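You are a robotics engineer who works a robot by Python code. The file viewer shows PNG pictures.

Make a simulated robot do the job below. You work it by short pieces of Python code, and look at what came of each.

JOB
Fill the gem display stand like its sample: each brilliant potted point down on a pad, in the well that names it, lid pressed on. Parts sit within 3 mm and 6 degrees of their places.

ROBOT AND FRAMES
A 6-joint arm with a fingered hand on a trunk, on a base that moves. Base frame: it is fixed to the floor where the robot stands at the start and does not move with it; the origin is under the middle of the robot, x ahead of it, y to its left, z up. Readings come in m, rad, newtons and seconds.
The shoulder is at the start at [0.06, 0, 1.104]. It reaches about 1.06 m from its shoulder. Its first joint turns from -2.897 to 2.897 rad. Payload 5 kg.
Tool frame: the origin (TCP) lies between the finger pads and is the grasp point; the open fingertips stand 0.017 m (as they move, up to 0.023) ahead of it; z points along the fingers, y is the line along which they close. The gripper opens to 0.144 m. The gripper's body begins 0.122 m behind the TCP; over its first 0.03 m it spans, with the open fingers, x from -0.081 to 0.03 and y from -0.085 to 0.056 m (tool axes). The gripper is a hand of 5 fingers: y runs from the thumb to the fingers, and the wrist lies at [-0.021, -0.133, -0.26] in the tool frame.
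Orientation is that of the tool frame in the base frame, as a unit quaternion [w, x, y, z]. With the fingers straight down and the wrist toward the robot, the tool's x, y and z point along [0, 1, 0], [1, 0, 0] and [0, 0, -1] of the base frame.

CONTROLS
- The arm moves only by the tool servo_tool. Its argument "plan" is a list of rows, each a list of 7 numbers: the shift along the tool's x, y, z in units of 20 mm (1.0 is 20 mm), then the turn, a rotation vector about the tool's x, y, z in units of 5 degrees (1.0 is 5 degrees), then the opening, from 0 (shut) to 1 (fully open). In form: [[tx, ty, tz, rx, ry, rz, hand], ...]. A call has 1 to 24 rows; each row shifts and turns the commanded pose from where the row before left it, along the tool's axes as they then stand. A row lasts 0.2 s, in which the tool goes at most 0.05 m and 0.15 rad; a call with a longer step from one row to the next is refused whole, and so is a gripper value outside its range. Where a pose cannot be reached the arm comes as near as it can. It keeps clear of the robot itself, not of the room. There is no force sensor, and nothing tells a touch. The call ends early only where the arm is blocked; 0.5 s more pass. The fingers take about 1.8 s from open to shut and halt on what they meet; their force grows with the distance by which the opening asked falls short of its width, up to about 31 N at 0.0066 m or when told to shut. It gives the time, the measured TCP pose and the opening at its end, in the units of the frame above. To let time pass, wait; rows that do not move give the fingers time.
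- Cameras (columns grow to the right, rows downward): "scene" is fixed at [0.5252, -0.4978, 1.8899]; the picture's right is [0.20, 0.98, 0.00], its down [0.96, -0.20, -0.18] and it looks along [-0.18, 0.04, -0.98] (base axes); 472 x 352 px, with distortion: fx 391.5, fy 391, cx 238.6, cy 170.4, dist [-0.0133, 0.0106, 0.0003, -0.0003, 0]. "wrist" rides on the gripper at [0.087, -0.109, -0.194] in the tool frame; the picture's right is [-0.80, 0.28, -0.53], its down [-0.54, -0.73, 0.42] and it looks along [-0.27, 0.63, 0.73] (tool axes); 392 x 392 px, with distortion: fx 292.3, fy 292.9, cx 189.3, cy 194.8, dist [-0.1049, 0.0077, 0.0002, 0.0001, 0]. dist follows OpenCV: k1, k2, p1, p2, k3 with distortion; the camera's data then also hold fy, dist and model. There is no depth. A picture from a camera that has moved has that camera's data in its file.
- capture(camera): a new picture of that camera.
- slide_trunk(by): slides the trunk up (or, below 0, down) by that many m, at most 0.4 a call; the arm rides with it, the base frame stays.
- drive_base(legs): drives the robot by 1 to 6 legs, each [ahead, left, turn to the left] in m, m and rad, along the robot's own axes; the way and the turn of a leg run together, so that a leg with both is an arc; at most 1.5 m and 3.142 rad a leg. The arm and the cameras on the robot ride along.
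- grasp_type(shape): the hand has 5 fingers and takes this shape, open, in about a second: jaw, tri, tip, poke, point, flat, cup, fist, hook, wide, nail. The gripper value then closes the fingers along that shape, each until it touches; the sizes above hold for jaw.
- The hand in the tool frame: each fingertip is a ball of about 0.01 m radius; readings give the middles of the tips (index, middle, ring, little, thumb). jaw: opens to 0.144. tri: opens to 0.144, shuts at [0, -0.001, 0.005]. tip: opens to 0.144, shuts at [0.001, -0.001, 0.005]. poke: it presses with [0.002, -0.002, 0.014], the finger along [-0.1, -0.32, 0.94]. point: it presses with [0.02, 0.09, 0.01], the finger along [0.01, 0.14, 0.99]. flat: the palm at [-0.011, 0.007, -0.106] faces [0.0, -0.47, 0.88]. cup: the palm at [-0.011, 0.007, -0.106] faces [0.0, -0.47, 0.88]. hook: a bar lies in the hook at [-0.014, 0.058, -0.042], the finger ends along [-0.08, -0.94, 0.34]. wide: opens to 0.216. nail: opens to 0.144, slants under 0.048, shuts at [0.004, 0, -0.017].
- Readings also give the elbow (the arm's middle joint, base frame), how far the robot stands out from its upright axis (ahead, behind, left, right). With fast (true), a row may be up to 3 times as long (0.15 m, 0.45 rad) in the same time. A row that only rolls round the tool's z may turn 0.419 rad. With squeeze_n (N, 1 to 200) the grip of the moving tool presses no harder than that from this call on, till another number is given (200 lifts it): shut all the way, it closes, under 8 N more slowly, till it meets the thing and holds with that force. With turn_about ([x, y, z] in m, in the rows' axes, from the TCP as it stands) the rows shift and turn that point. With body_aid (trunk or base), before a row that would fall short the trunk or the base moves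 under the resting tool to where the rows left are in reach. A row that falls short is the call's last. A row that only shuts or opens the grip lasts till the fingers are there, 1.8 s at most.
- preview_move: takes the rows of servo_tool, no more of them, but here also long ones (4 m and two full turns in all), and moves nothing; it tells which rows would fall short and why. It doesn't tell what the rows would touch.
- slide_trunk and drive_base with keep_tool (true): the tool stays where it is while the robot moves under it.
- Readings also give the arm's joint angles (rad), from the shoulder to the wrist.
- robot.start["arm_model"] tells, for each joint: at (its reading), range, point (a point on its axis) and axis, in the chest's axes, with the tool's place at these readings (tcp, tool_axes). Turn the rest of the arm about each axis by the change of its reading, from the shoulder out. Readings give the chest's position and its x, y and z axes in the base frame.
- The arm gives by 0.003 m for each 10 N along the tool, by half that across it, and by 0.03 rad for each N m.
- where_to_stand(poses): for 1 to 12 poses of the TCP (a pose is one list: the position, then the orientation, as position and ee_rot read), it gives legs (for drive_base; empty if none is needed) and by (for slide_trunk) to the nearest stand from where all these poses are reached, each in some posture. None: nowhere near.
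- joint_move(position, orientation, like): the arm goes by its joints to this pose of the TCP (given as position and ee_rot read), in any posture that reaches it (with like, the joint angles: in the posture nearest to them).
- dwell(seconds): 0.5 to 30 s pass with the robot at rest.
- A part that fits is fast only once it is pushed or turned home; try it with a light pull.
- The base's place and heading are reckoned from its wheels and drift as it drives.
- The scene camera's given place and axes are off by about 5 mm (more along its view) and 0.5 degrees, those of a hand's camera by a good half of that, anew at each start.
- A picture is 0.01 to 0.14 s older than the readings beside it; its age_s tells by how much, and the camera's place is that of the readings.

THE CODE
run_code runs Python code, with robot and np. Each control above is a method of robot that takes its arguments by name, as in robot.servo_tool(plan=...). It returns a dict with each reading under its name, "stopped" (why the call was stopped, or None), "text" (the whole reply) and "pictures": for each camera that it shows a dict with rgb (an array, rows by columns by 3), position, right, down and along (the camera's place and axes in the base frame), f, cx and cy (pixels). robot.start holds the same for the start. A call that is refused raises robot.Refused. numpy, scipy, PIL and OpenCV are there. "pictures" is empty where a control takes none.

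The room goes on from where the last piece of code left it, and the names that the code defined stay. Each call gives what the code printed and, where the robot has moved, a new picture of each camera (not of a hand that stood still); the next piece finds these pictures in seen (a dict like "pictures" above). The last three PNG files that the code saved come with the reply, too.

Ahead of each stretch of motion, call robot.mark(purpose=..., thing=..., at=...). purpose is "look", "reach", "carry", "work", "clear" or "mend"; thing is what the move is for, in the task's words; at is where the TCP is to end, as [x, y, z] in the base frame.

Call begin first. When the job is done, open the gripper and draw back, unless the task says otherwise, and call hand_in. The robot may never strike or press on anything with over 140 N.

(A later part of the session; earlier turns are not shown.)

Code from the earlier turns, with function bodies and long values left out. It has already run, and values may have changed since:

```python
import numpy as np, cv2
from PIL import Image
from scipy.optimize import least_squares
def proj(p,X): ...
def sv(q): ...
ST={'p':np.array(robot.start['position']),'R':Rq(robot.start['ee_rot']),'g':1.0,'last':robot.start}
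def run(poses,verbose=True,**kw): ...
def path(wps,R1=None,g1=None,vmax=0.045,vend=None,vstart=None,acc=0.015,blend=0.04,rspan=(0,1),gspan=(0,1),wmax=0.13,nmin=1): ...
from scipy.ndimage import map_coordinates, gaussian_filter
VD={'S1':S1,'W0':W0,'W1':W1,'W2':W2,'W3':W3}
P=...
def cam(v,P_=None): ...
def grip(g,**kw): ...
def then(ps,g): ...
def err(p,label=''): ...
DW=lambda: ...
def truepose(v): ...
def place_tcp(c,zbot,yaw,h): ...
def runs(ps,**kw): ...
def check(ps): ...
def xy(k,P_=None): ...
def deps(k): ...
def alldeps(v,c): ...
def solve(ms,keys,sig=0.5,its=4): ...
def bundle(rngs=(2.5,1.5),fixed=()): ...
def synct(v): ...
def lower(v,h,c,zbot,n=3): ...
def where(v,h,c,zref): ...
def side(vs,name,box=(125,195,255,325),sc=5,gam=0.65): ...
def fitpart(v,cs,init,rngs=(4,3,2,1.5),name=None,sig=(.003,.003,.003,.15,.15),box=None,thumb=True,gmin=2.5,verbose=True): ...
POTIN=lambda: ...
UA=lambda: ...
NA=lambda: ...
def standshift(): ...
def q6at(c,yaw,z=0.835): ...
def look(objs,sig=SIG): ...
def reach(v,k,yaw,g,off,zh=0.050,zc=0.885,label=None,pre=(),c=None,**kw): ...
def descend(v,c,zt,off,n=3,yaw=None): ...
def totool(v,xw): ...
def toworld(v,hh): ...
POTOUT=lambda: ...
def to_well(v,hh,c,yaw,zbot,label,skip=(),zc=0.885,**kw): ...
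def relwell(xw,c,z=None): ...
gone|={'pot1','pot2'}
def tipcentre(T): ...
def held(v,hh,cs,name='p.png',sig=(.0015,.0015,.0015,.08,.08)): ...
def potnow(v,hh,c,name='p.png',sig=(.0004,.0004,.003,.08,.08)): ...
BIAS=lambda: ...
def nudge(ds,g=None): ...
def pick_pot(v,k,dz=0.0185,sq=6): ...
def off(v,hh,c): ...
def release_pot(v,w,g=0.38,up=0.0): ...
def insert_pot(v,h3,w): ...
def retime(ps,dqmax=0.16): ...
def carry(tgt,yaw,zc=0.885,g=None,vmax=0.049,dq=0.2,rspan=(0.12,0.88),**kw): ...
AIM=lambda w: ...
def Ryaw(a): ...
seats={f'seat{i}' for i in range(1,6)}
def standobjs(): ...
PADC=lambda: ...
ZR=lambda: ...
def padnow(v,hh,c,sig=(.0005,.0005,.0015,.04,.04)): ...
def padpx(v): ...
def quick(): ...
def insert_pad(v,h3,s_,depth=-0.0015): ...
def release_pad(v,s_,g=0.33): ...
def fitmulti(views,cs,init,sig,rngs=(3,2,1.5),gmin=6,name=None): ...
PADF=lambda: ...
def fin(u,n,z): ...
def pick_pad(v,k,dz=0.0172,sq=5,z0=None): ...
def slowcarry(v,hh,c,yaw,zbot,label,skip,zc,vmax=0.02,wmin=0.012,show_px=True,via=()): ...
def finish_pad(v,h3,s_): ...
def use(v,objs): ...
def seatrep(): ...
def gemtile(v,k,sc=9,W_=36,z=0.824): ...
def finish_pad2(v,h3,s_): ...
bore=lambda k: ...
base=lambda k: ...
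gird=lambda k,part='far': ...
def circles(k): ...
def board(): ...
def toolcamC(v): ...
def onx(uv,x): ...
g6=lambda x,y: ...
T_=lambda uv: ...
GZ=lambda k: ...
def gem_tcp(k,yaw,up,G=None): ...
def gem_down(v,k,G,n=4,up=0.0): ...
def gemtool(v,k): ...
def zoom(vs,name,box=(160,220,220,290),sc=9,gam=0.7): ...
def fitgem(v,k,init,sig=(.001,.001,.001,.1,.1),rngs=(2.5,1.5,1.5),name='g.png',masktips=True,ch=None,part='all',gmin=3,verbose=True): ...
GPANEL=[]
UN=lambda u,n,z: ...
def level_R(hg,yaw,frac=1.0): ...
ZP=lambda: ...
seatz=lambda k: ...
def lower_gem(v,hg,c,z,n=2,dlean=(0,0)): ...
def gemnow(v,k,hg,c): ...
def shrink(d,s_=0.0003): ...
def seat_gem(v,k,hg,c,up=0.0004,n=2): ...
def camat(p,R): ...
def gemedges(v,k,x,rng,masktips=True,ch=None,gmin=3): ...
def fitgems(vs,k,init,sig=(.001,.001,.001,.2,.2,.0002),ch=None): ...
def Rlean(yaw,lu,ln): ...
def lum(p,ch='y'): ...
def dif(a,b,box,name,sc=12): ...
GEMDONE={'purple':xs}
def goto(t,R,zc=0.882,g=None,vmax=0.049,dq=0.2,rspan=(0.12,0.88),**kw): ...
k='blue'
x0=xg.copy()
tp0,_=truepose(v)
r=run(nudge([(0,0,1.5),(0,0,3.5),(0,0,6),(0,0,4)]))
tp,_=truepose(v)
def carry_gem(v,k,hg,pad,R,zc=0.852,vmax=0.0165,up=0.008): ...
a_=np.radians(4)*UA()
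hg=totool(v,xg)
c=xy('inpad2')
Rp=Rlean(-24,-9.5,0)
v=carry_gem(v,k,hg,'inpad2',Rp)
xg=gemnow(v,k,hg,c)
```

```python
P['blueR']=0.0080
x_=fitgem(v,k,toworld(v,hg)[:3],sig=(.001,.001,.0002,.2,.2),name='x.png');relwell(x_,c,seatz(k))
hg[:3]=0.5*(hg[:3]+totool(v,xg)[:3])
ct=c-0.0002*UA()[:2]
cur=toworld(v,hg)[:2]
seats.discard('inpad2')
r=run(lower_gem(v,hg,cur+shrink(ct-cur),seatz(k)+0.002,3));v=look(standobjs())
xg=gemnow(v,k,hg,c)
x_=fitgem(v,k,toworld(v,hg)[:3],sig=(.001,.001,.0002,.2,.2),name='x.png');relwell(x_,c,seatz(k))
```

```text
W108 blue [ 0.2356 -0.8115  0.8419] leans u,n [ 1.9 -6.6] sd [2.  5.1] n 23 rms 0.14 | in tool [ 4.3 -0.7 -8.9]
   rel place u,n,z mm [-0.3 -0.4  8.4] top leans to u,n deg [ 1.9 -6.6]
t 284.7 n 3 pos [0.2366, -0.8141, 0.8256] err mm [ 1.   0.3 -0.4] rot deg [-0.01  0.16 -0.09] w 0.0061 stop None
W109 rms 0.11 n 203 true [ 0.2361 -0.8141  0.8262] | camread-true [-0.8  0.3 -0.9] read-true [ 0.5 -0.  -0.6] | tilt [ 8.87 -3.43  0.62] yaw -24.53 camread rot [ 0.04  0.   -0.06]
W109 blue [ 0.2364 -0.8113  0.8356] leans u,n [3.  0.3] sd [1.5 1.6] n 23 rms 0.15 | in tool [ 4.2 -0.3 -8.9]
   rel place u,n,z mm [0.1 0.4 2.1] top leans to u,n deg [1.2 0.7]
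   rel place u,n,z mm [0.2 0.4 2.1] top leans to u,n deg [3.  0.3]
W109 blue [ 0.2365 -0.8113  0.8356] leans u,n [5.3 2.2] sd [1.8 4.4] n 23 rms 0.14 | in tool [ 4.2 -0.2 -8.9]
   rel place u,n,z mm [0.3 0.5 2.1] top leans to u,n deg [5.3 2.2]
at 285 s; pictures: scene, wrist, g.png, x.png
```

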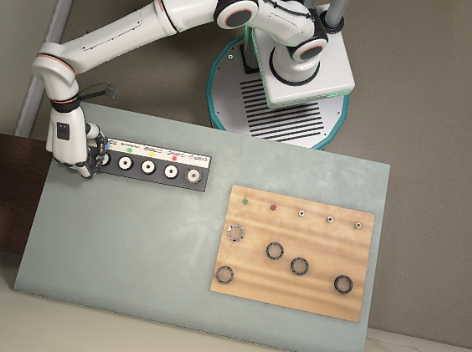

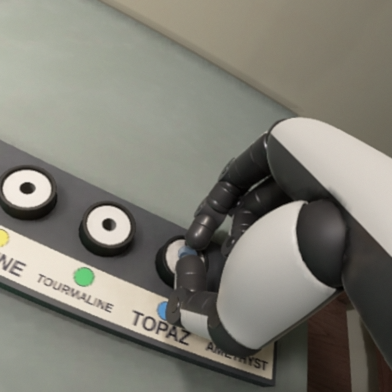

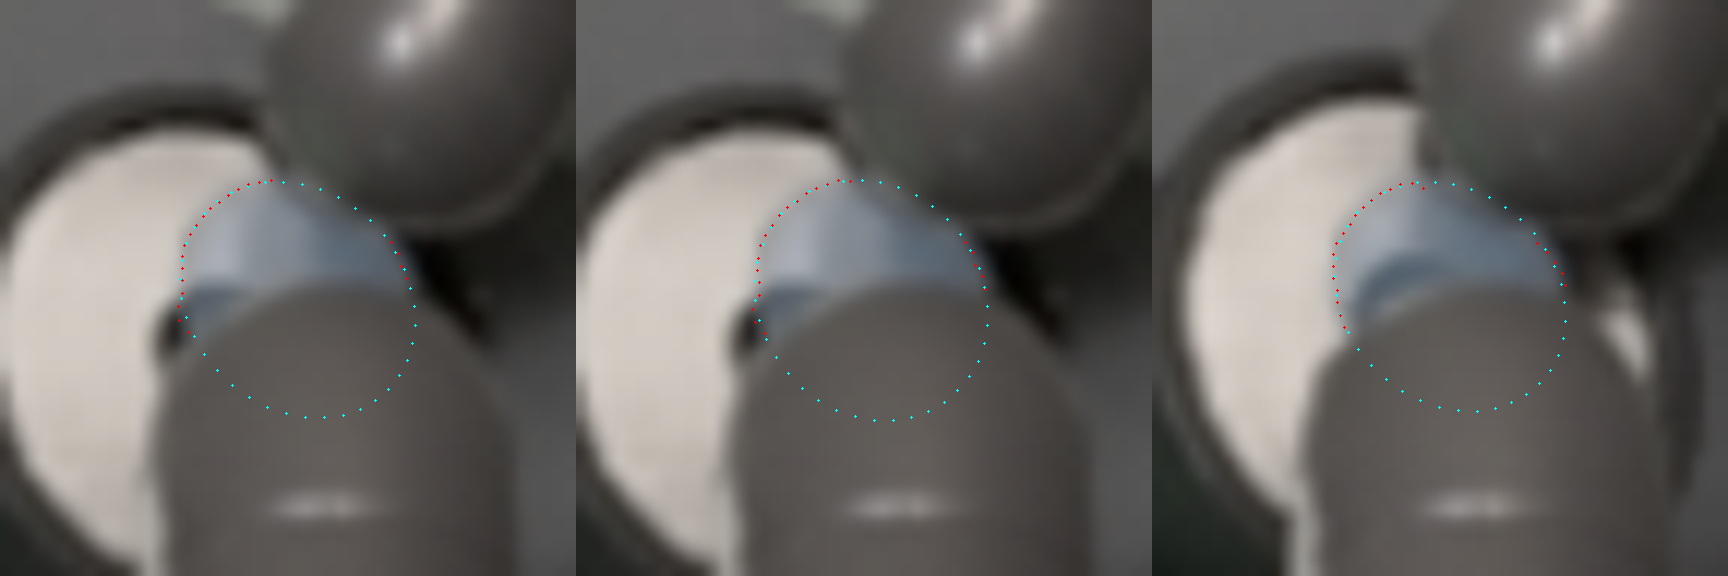

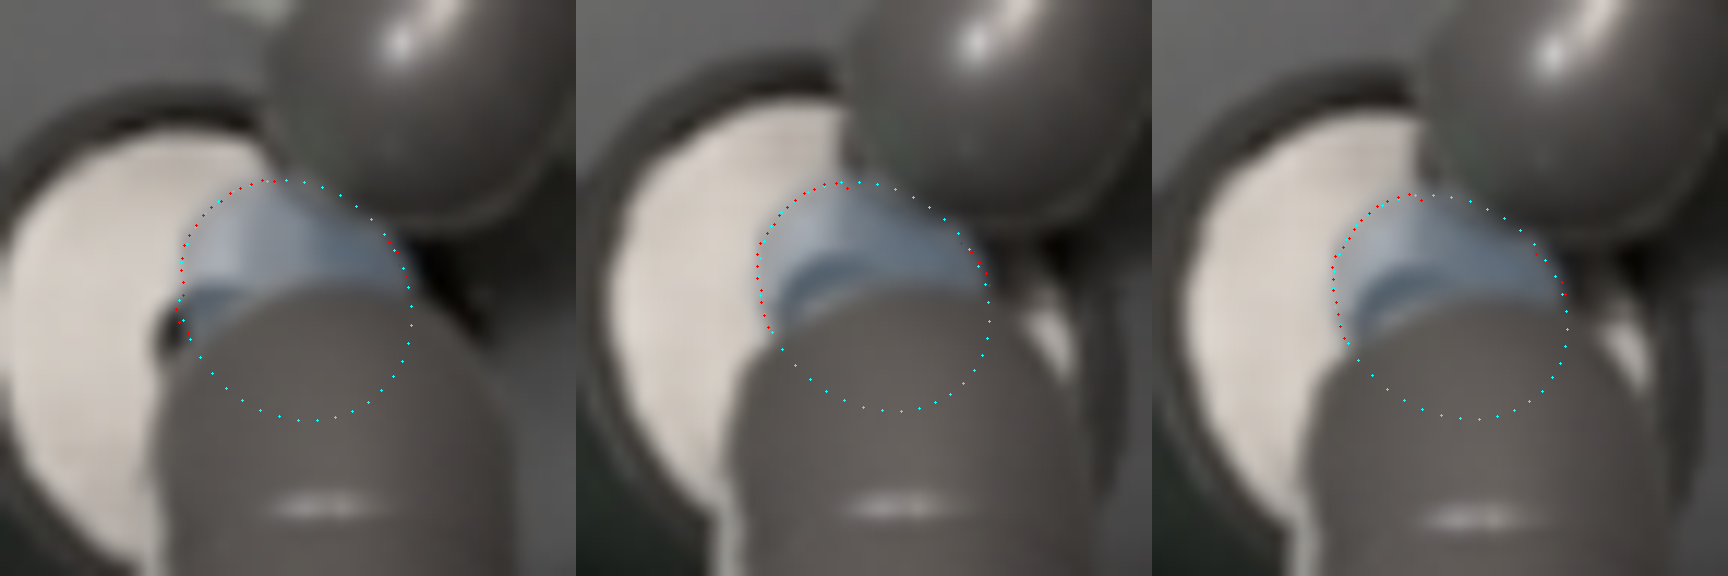

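```python
r=seat_gem(v,k,hg,c,up=0.0,n=2);v=look(standobjs())
xg=gemnow(v,k,hg,c)
x_=fitgem(v,k,toworld(v,hg)[:3],sig=(.001,.001,.0002,.2,.2),name='x.png');relwell(x_,c,seatz(k))
```

```text
t 285.4 n 2 pos [0.2354, -0.814, 0.8248] err mm [-0.5  0.   0.8] rot deg [-0.17  0.14 -0.1 ] w 0.0066 stop None
[0.0055, 0.013, -0.0163] [0.0027, -0.0146, -0.0177]
W110 rms 0.1 n 204 true [ 0.2355 -0.8138  0.8257] | camread-true [-0.1  0.8 -1. ] read-true [-0.1 -0.2 -0.9] | tilt [ 8.8  -3.38  0.61] yaw -24.53 camread rot [ 0.04 -0.01 -0.01]
W110 blue [ 0.236  -0.8111  0.8351] leans u,n [2.2 0.5] sd [1.4 1.6] n 22 rms 0.17 | in tool [ 4.1 -0.1 -8.9]
   rel place u,n,z mm [ 0.1 -0.3  1.7] top leans to u,n deg [1.3 0.7]
   rel place u,n,z mm [ 0.2 -0.1  1.7] top leans to u,n deg [2.2 0.5]
W110 blue [ 0.2361 -0.8112  0.8351] leans u,n [4.5 1.8] sd [1.9 4.5] n 21 rms 0.14 | in tool [ 4.1  0.1 -8.9]
   rel place u,n,z mm [0.2 0.1 1.7] top leans to u,n deg [4.5 1.8]
at 285 s; pictures: scene, wrist, g.png, x.png
```

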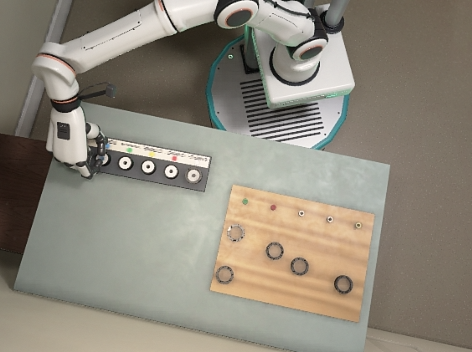

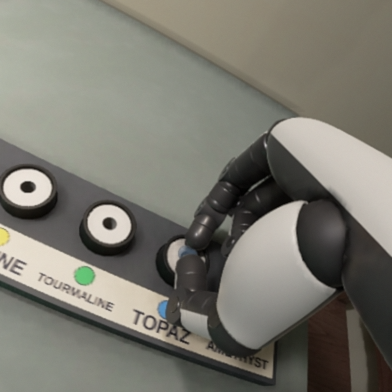

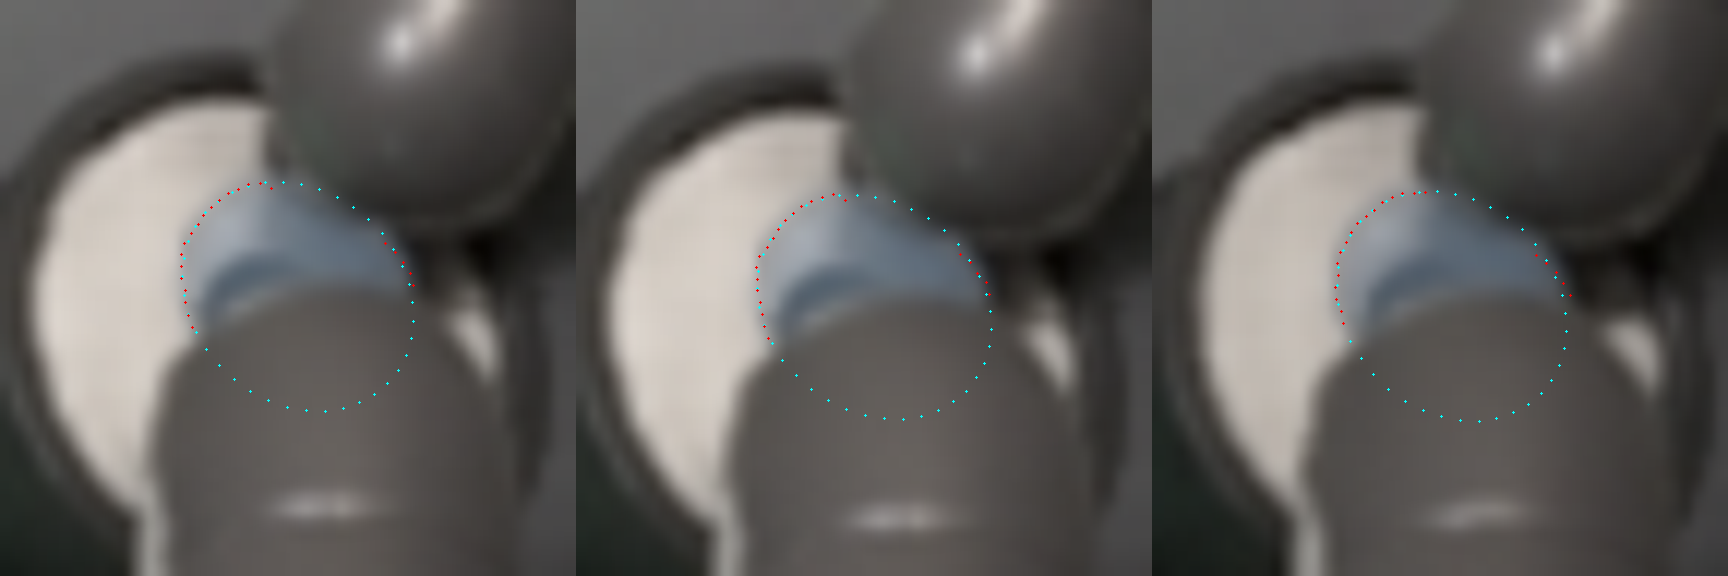

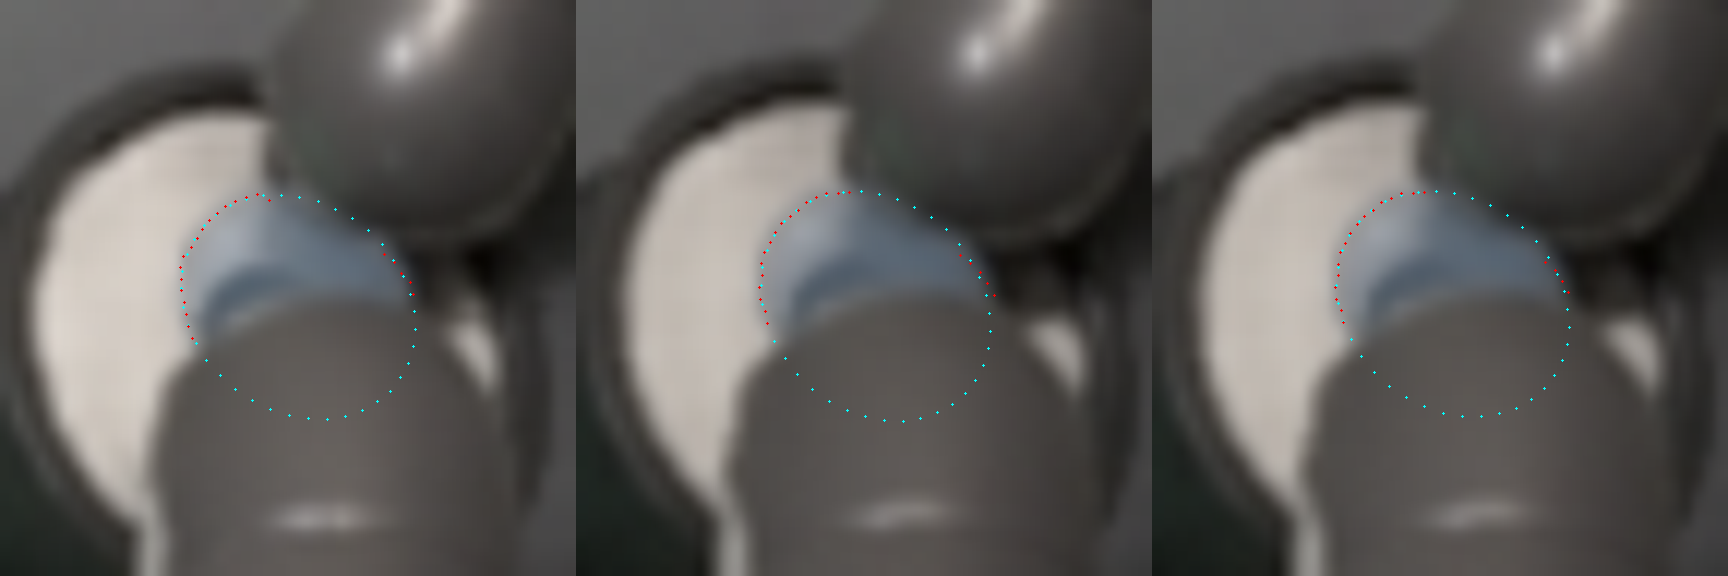

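```python
synct(v)
robot.mark(purpose='clear',thing='topaz brilliant',at=list(ST['p']+[0,0,0.05]))
r=run(nudge([(0,0,1.1),(0,0,0)]));v=look(standobjs());xg=gemnow(v,k,hg,c);print(r['fingertips'][0],r['fingertips'][4])
```

```text
t 285.8 n 2 pos [0.2346, -0.8117, 0.8253] err mm [-0.9  2.1 -1.5] rot deg [-0.11  0.09 -0.09] w 0.0064 stop None
W111 rms 0.19 n 208 true [ 0.2348 -0.8125  0.826 ] | camread-true [-0.8 -1.2 -1. ] read-true [-0.2  0.8 -0.7] | tilt [ 8.76 -3.35  0.61] yaw -24.56 camread rot [-0.02  0.01 -0.03]
W111 blue [ 0.2353 -0.8097  0.8354] leans u,n [ 3.3 -0.1] sd [1.9 1.6] n 21 rms 0.17 | in tool [ 4.2 -0.1 -8.9]
   rel place u,n,z mm [ 1.1 -1.4  1.9] top leans to u,n deg [1.3 0.7]
   rel place u,n,z mm [ 1.3 -1.2  2. ] top leans to u,n deg [ 3.3 -0.1]
[0.0055, 0.013, -0.0163] [0.0027, -0.0146, -0.0177]
at 286 s; pictures: scene, wrist, g.png
```

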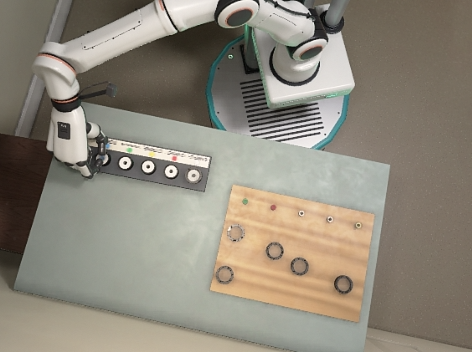

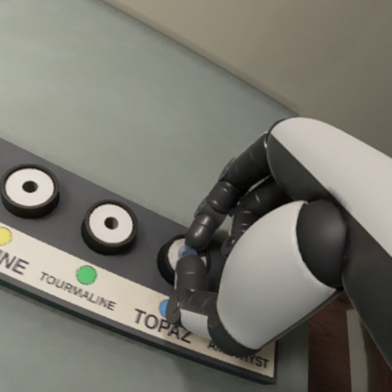

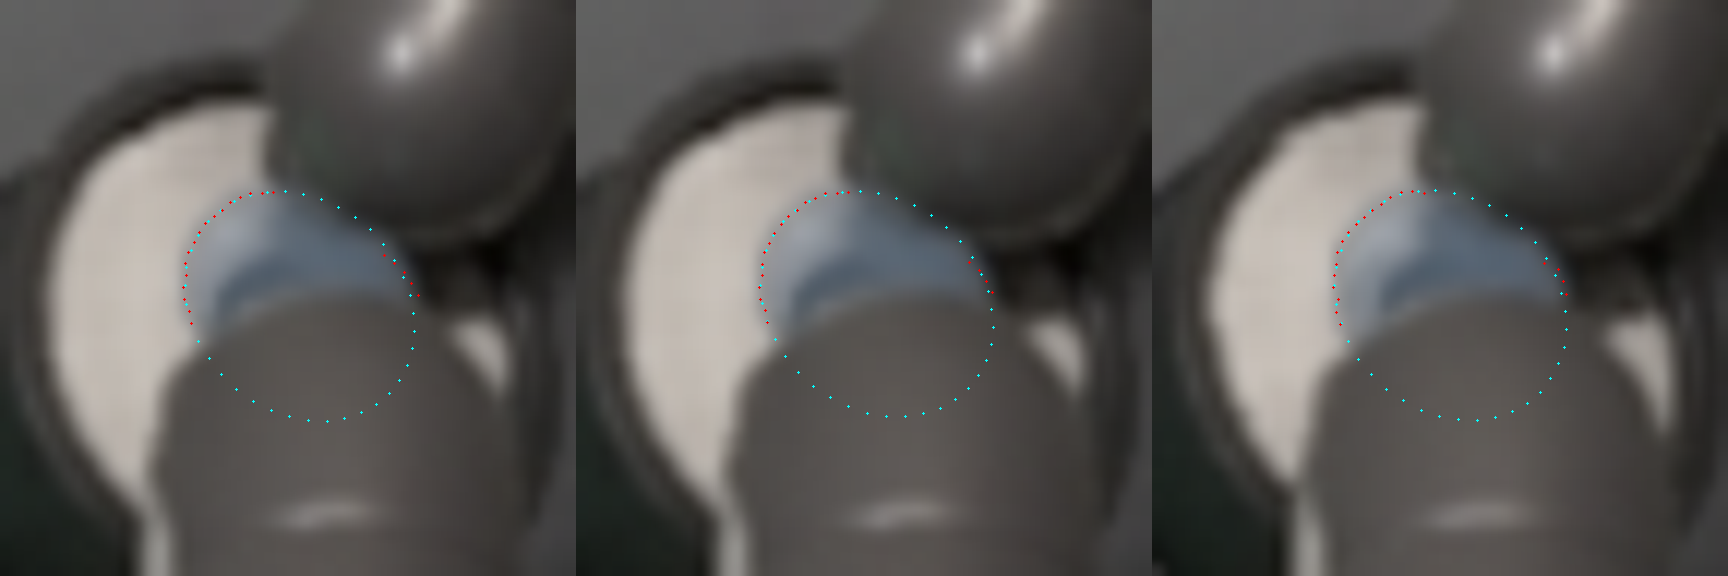

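```python
def holenow(v,c0,R_=0.0052,name='h.png',rngs=(2,1.2,1.2),verbose=True):
    p=VD[v];C=cam(v);L=lum(p);tp,tR=truepose(v);x=np.array(c0,float);x0=x.copy()
    pts=lambda x,a:np.c_[x[0]+R_*np.cos(a),x[1]+R_*np.sin(a),np.full(len(a),ZP())]
    th=proj(C,tp+tR@p['tips'][4]);rt=0.0108*292/np.linalg.norm(tp+tR@p['tips'][4]-C['position'])+2
    for rng in rngs:
        ang=np.linspace(0,2*np.pi,48,endpoint=False);uv=proj(C,pts(x,ang));tg=proj(C,pts(x,ang+1e-3))-uv
        nr=np.c_[tg[:,1],-tg[:,0]];nr/=np.linalg.norm(nr,axis=1)[:,None];nr*=np.sign(((uv-uv.mean(0))*nr).sum(1))[:,None]
        ok=(np.linalg.norm(uv-th,axis=1)>rt)&~((uv[:,1]>th[1])&(np.abs(uv[:,0]-th[0])<rt))
        ts=np.arange(-rng-.5,rng+.51,0.1);sp=uv[:,None,:]+ts[None,:,None]*nr[:,None,:]
        I=map_coordinates(L,[sp[...,1],sp[...,0]],order=3);G=(I[:,10:]-I[:,:-10]);tm=ts[5:-5];j=G.argmax(1);ok&=(j>0)&(j<len(tm)-1)&(G.max(1)>5)
        a,u,n=ang[ok],(uv+tm[j][:,None]*nr)[ok],nr[ok]
        so=least_squares(lambda x:np.r_[((proj(C,pts(x,a))-u)*n).sum(1)/0.3,(x-x0)/0.001],x,loss='soft_l1',x_scale=.001);x=so.x
    d=np.r_[x-x0,0];sd=np.sqrt(np.diag(np.linalg.inv(so.jac.T@so.jac)))
    if verbose: print(v,'hole shift u,n',round(d@UA()*1e3,2),round(d@NA()*1e3,2),'n',ok.sum(),'sd',(sd*1e3).round(2))
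    cc=proj(C,np.r_[x,ZP()]).astype(int);W_=48;x0_,y0_=np.clip(cc-W_//2,0,392-W_);sc=12
    I=np.array(Image.fromarray((255*(p['rgbf'][y0_:y0_+W_,x0_:x0_+W_]/255)**0.75).astype(np.uint8)).resize((W_*sc,W_*sc),Image.BICUBIC));T=lambda uv:np.round(((uv-[x0_,y0_]+.5)*sc-.5)).astype(int)
    for q in np.vstack([T(proj(C,pts(x,np.linspace(0,2*np.pi,30)))),T(proj(C,np.r_[x,ZP()]+P['padR']*np.c_[np.cos(ang),np.sin(ang),0*ang]))]): cv2.circle(I,(int(q[0]),int(q[1])),1,(0,255,255),-1)
    for q in T(u): cv2.circle(I,(int(q[0]),int(q[1])),1,(255,0,0),-1)
    GPANEL.append(I);Image.fromarray(np.hstack(GPANEL[-3:])).save(name);return x
for w in ('W96','W98','W102','W103'): holenow(w,xy('inpad1'))
for w in ('W109','W110','W111'): h_=holenow(w,c)
```

```text
W96 hole shift u,n -0.04 0.38 n 27 sd [0.09 0.1 ]
W98 hole shift u,n -0.17 -0.07 n 40 sd [0.07 0.08]
W102 hole shift u,n 1.29 -0.23 n 28 sd [0.08 0.08]
W103 hole shift u,n 1.03 -0.34 n 42 sd [0.07 0.09]
W109 hole shift u,n -0.12 0.28 n 19 sd [0.08 0.12]
W110 hole shift u,n -0.68 0.27 n 15 sd [0.12 0.13]
W111 hole shift u,n -0.44 0.05 n 13 sd [0.13 0.14]
at 286 s; pictures: h.png
```

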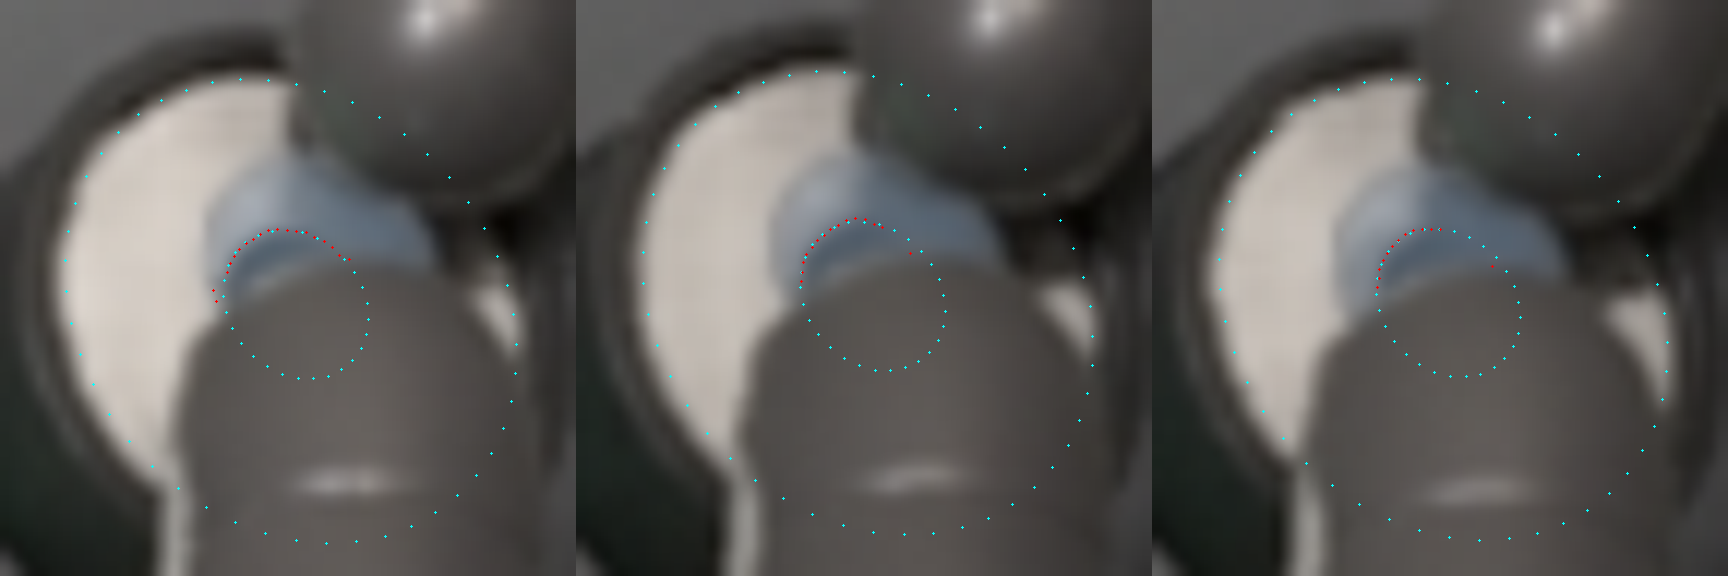

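```python
synct(v)
robot.mark(purpose='mend',thing='topaz brilliant, off its hole',at=list(ST['p']))
r=run(nudge([(-0.5,0.4,-0.5),(0,0,-0.1)]));v=look(standobjs());xg=gemnow(v,k,hg,c);print(r['fingertips'][0],r['fingertips'][4]);h_=holenow(v,c)
```

```text
t 286.6 n 2 pos [0.2353, -0.8138, 0.8252] err mm [ 0.3 -0.7 -0.2] rot deg [0.08 0.03 0.04] w 0.0065 stop None
W112 rms 0.11 n 205 true [ 0.2348 -0.8141  0.8255] | camread-true [ 0.6 -0.4 -0.4] read-true [ 0.5  0.3 -0.3] | tilt [ 8.82 -3.38  0.61] yaw -24.54 camread rot [ 0.01 -0.03 -0.02]
W112 blue [ 0.2354 -0.8114  0.8349] leans u,n [ 3.6 -0.7] sd [1.7 1.7] n 22 rms 0.13 | in tool [ 4.2  0.  -8.9]
   rel place u,n,z mm [-0.4 -0.9  1.4] top leans to u,n deg [1.3 0.7]
   rel place u,n,z mm [-0.3 -0.6  1.5] top leans to u,n deg [ 3.6 -0.7]
[0.0055, 0.013, -0.0163] [0.0027, -0.0146, -0.0177]
W112 hole shift u,n -0.74 -0.84 n 14 sd [0.11 0.14]
at 287 s; pictures: scene, wrist, g.png, h.png
```

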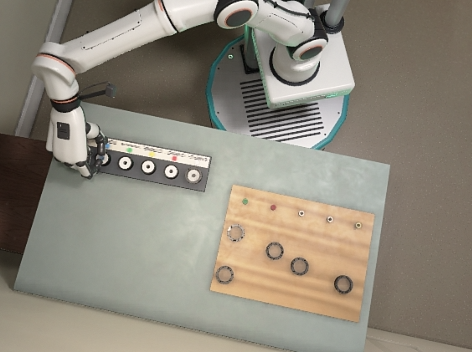

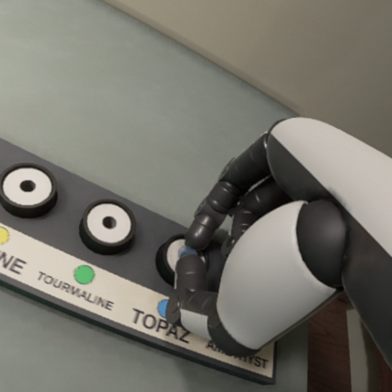

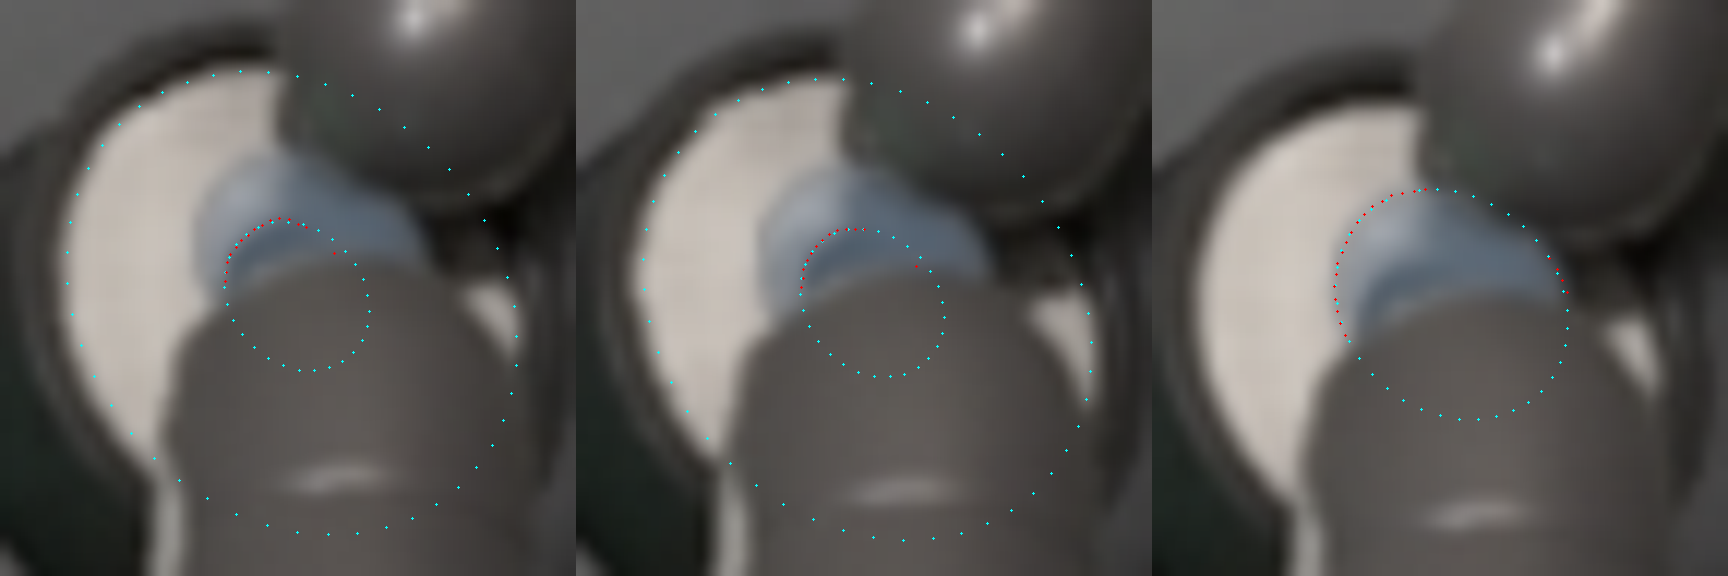

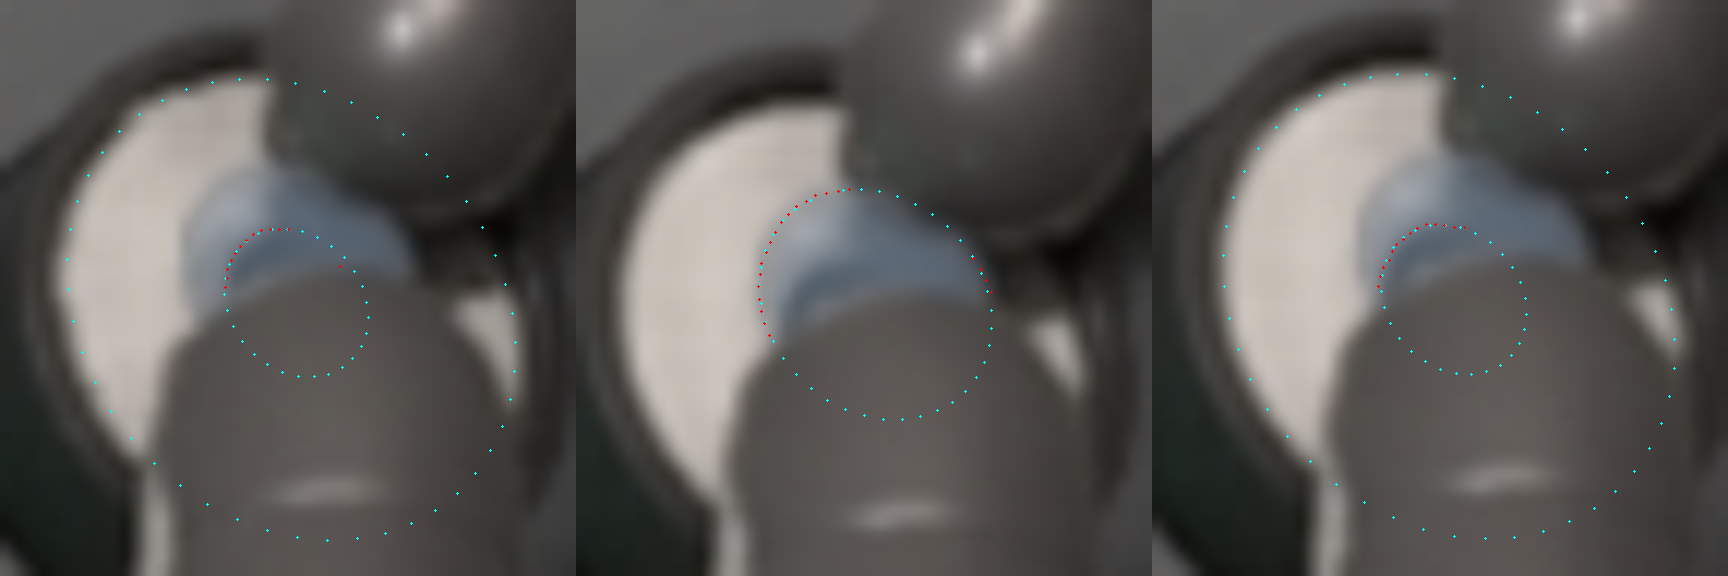

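```python
robot.mark(purpose='clear',thing='topaz brilliant',at=list(ST['p']+[0,0,0.05]))
r=run(grip(0.095));v=look(standobjs());print(r['fingertips'][0],r['fingertips'][4]);h_=holenow(v,c)
xg=fitgem(v,k,np.r_[h_,seatz(k)],sig=(.001,.001,.0003,.2,.2));relwell(xg,c,seatz(k))
xs=fitgems([v],k,xg[:3],sig=(.001,.001,.0003,.2,.2,.0003))
```

```text
t 288.6 n 1 pos [0.2355, -0.8138, 0.8251] err mm [ 0.5 -0.7 -0.3] rot deg [-0.01 -0.03 -0.07] w 0.0134 stop None
W113 rms 0.19 n 203 true [ 0.235  -0.814   0.8257] | camread-true [ 0.6 -0.3 -0.2] read-true [ 0.5  0.2 -0.6] | tilt [ 8.81 -3.41  0.61] yaw -24.53 camread rot [ 0.01 -0.04 -0.03]
[0.0057, 0.017, -0.0146] [0.0024, -0.0184, -0.0176]
W113 hole shift u,n -0.82 -1.33 n 26 sd [0.08 0.08]
W113 blue [ 0.2346 -0.8117  0.8335] leans u,n [-3.3 -1.4] sd [1.3 2.6] n 37 rms 0.15 | in tool [ 3.2 -0.8 -7.4]
   rel place u,n,z mm [-0.8 -1.1  0. ] top leans to u,n deg [-3.3 -1.4]
['W113'] blue [ 0.2347 -0.8117  0.8335] R 7.9 leans u,n [-2.3 -1.6] sd [3.  2.7] [0.3  0.18 0.29] n [37]
at 289 s; pictures: scene, wrist, h.png, g.png
```

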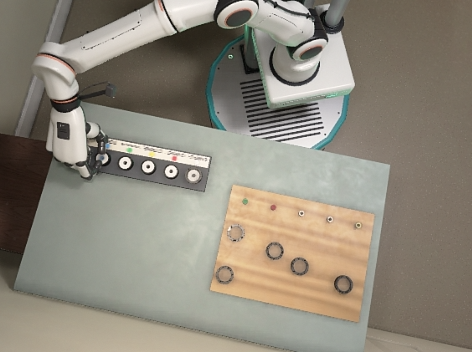

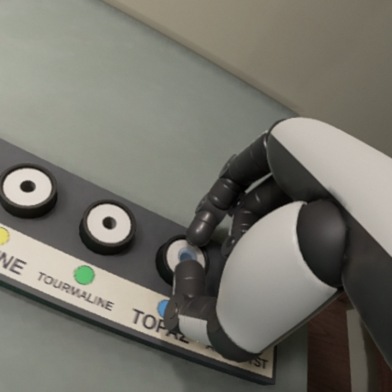

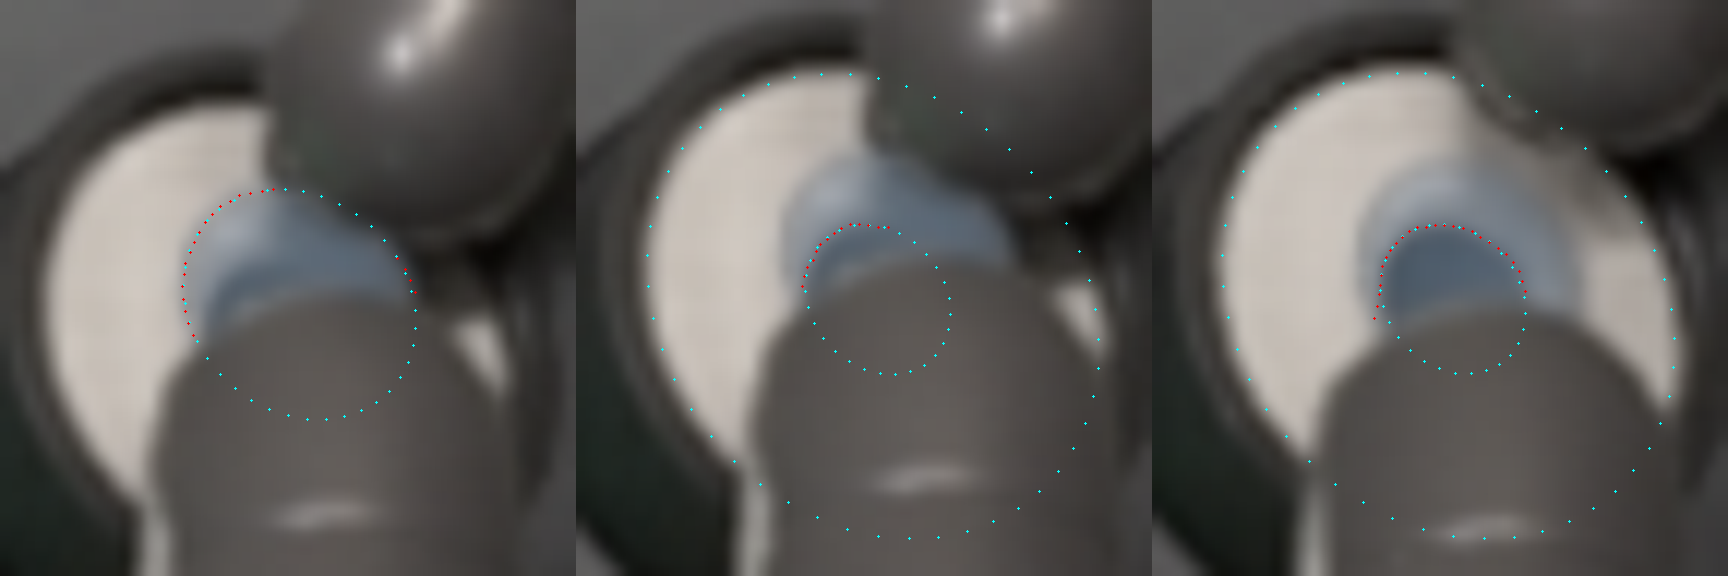

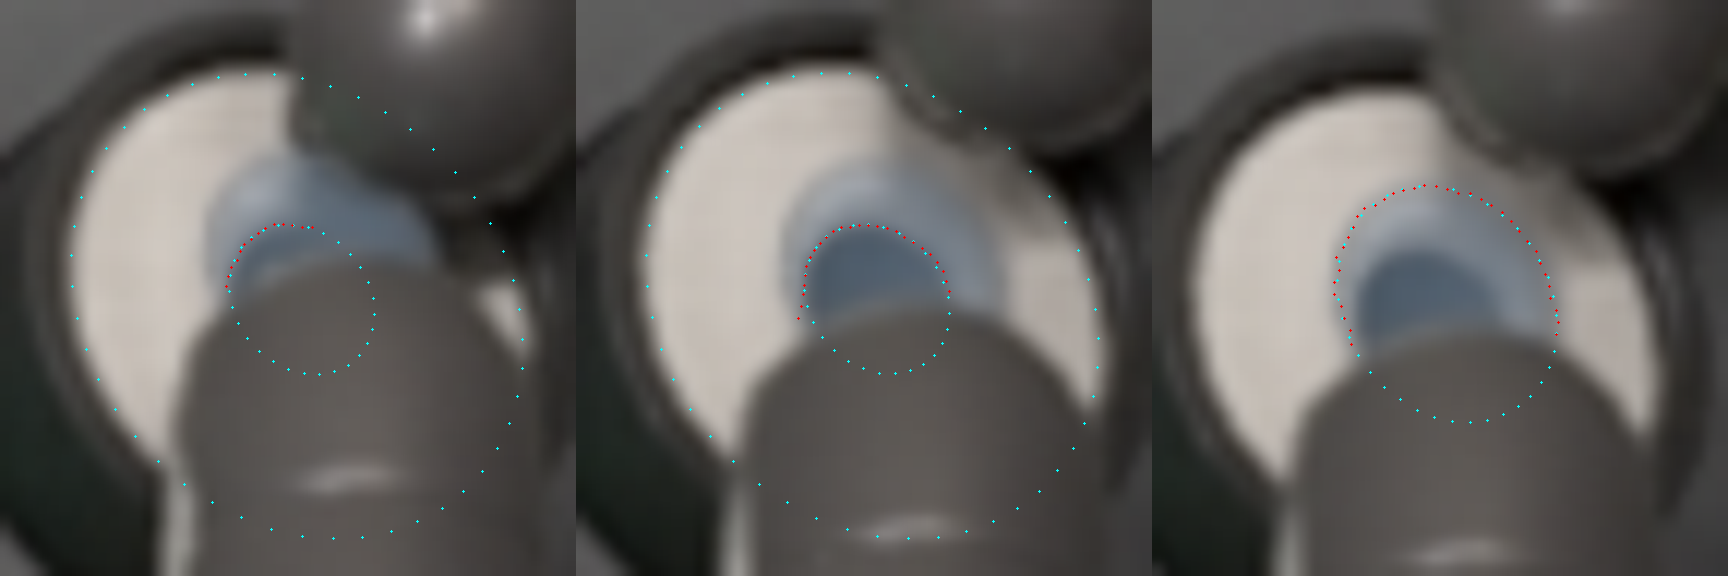

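```python
def rise_check(v,k,xg,yaw):
    synct(v)
    ps=path([np.r_[ST['p'][:2]-0.004*UA()[:2]*0,0.882]],Rlean(yaw,-2,0),0.115,vmax=0.02,acc=0.008,vstart=0.004,rspan=(0.3,1),gspan=(0.4,1))
    r=run(ps);w=look(standobjs())
    x=fitgem(w,k,np.r_[xg[:2],seatz(k)],sig=(.001,.001,.0003,.2,.2),masktips=False)
    xs=fitgems([w],k,x[:3],sig=(.001,.001,.0003,.2,.2,.0004));xs=fitgems([v,w],k,x[:3],sig=(.001,.001,.0003,.2,.2,.0004));return w,xs
v,xs=rise_check(v,k,xg,-24);relwell(xs[:5],xy('well2'),seatz(k));GEMDONE[k]=xs
```

```text
t 290.2 n 5 pos [0.2341, -0.8146, 0.8812] err mm [-0.9 -0.6 -0.8] rot deg [ 0.11  0.11 -0.1 ] w 0.016 stop None
W114 rms 0.21 n 197 true [ 0.2349 -0.8139  0.8812] | camread-true [ 0.3  0.3 -0.3] read-true [-0.8 -0.7 -0. ] | tilt [ 2.02 -0.73  0.15] yaw -24.3 camread rot [ 0.01 -0.   -0.  ]
W114 blue [ 0.2346 -0.8114  0.8334] leans u,n [-7.  -1.1] sd [1.1 1.6] n 60 rms 0.15 | in tool [ 0.4 -4.5 47.7]
['W114'] blue [ 0.2346 -0.8113  0.8334] R 7.9 leans u,n [-6.2 -2.3] sd [1.7 1.7] [0.12 0.17 0.3 ] n [60]
['W113', 'W114'] blue [ 0.2346 -0.8114  0.8335] R 7.86 leans u,n [-4.5 -3.8] sd [1.4 1.5] [0.12 0.17 0.3 ] n [37, 60]
   rel place u,n,z mm [-0.9  0.1  0. ] top leans to u,n deg [-4.5 -3.8]
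at 290 s; pictures: scene, wrist, g.png
```

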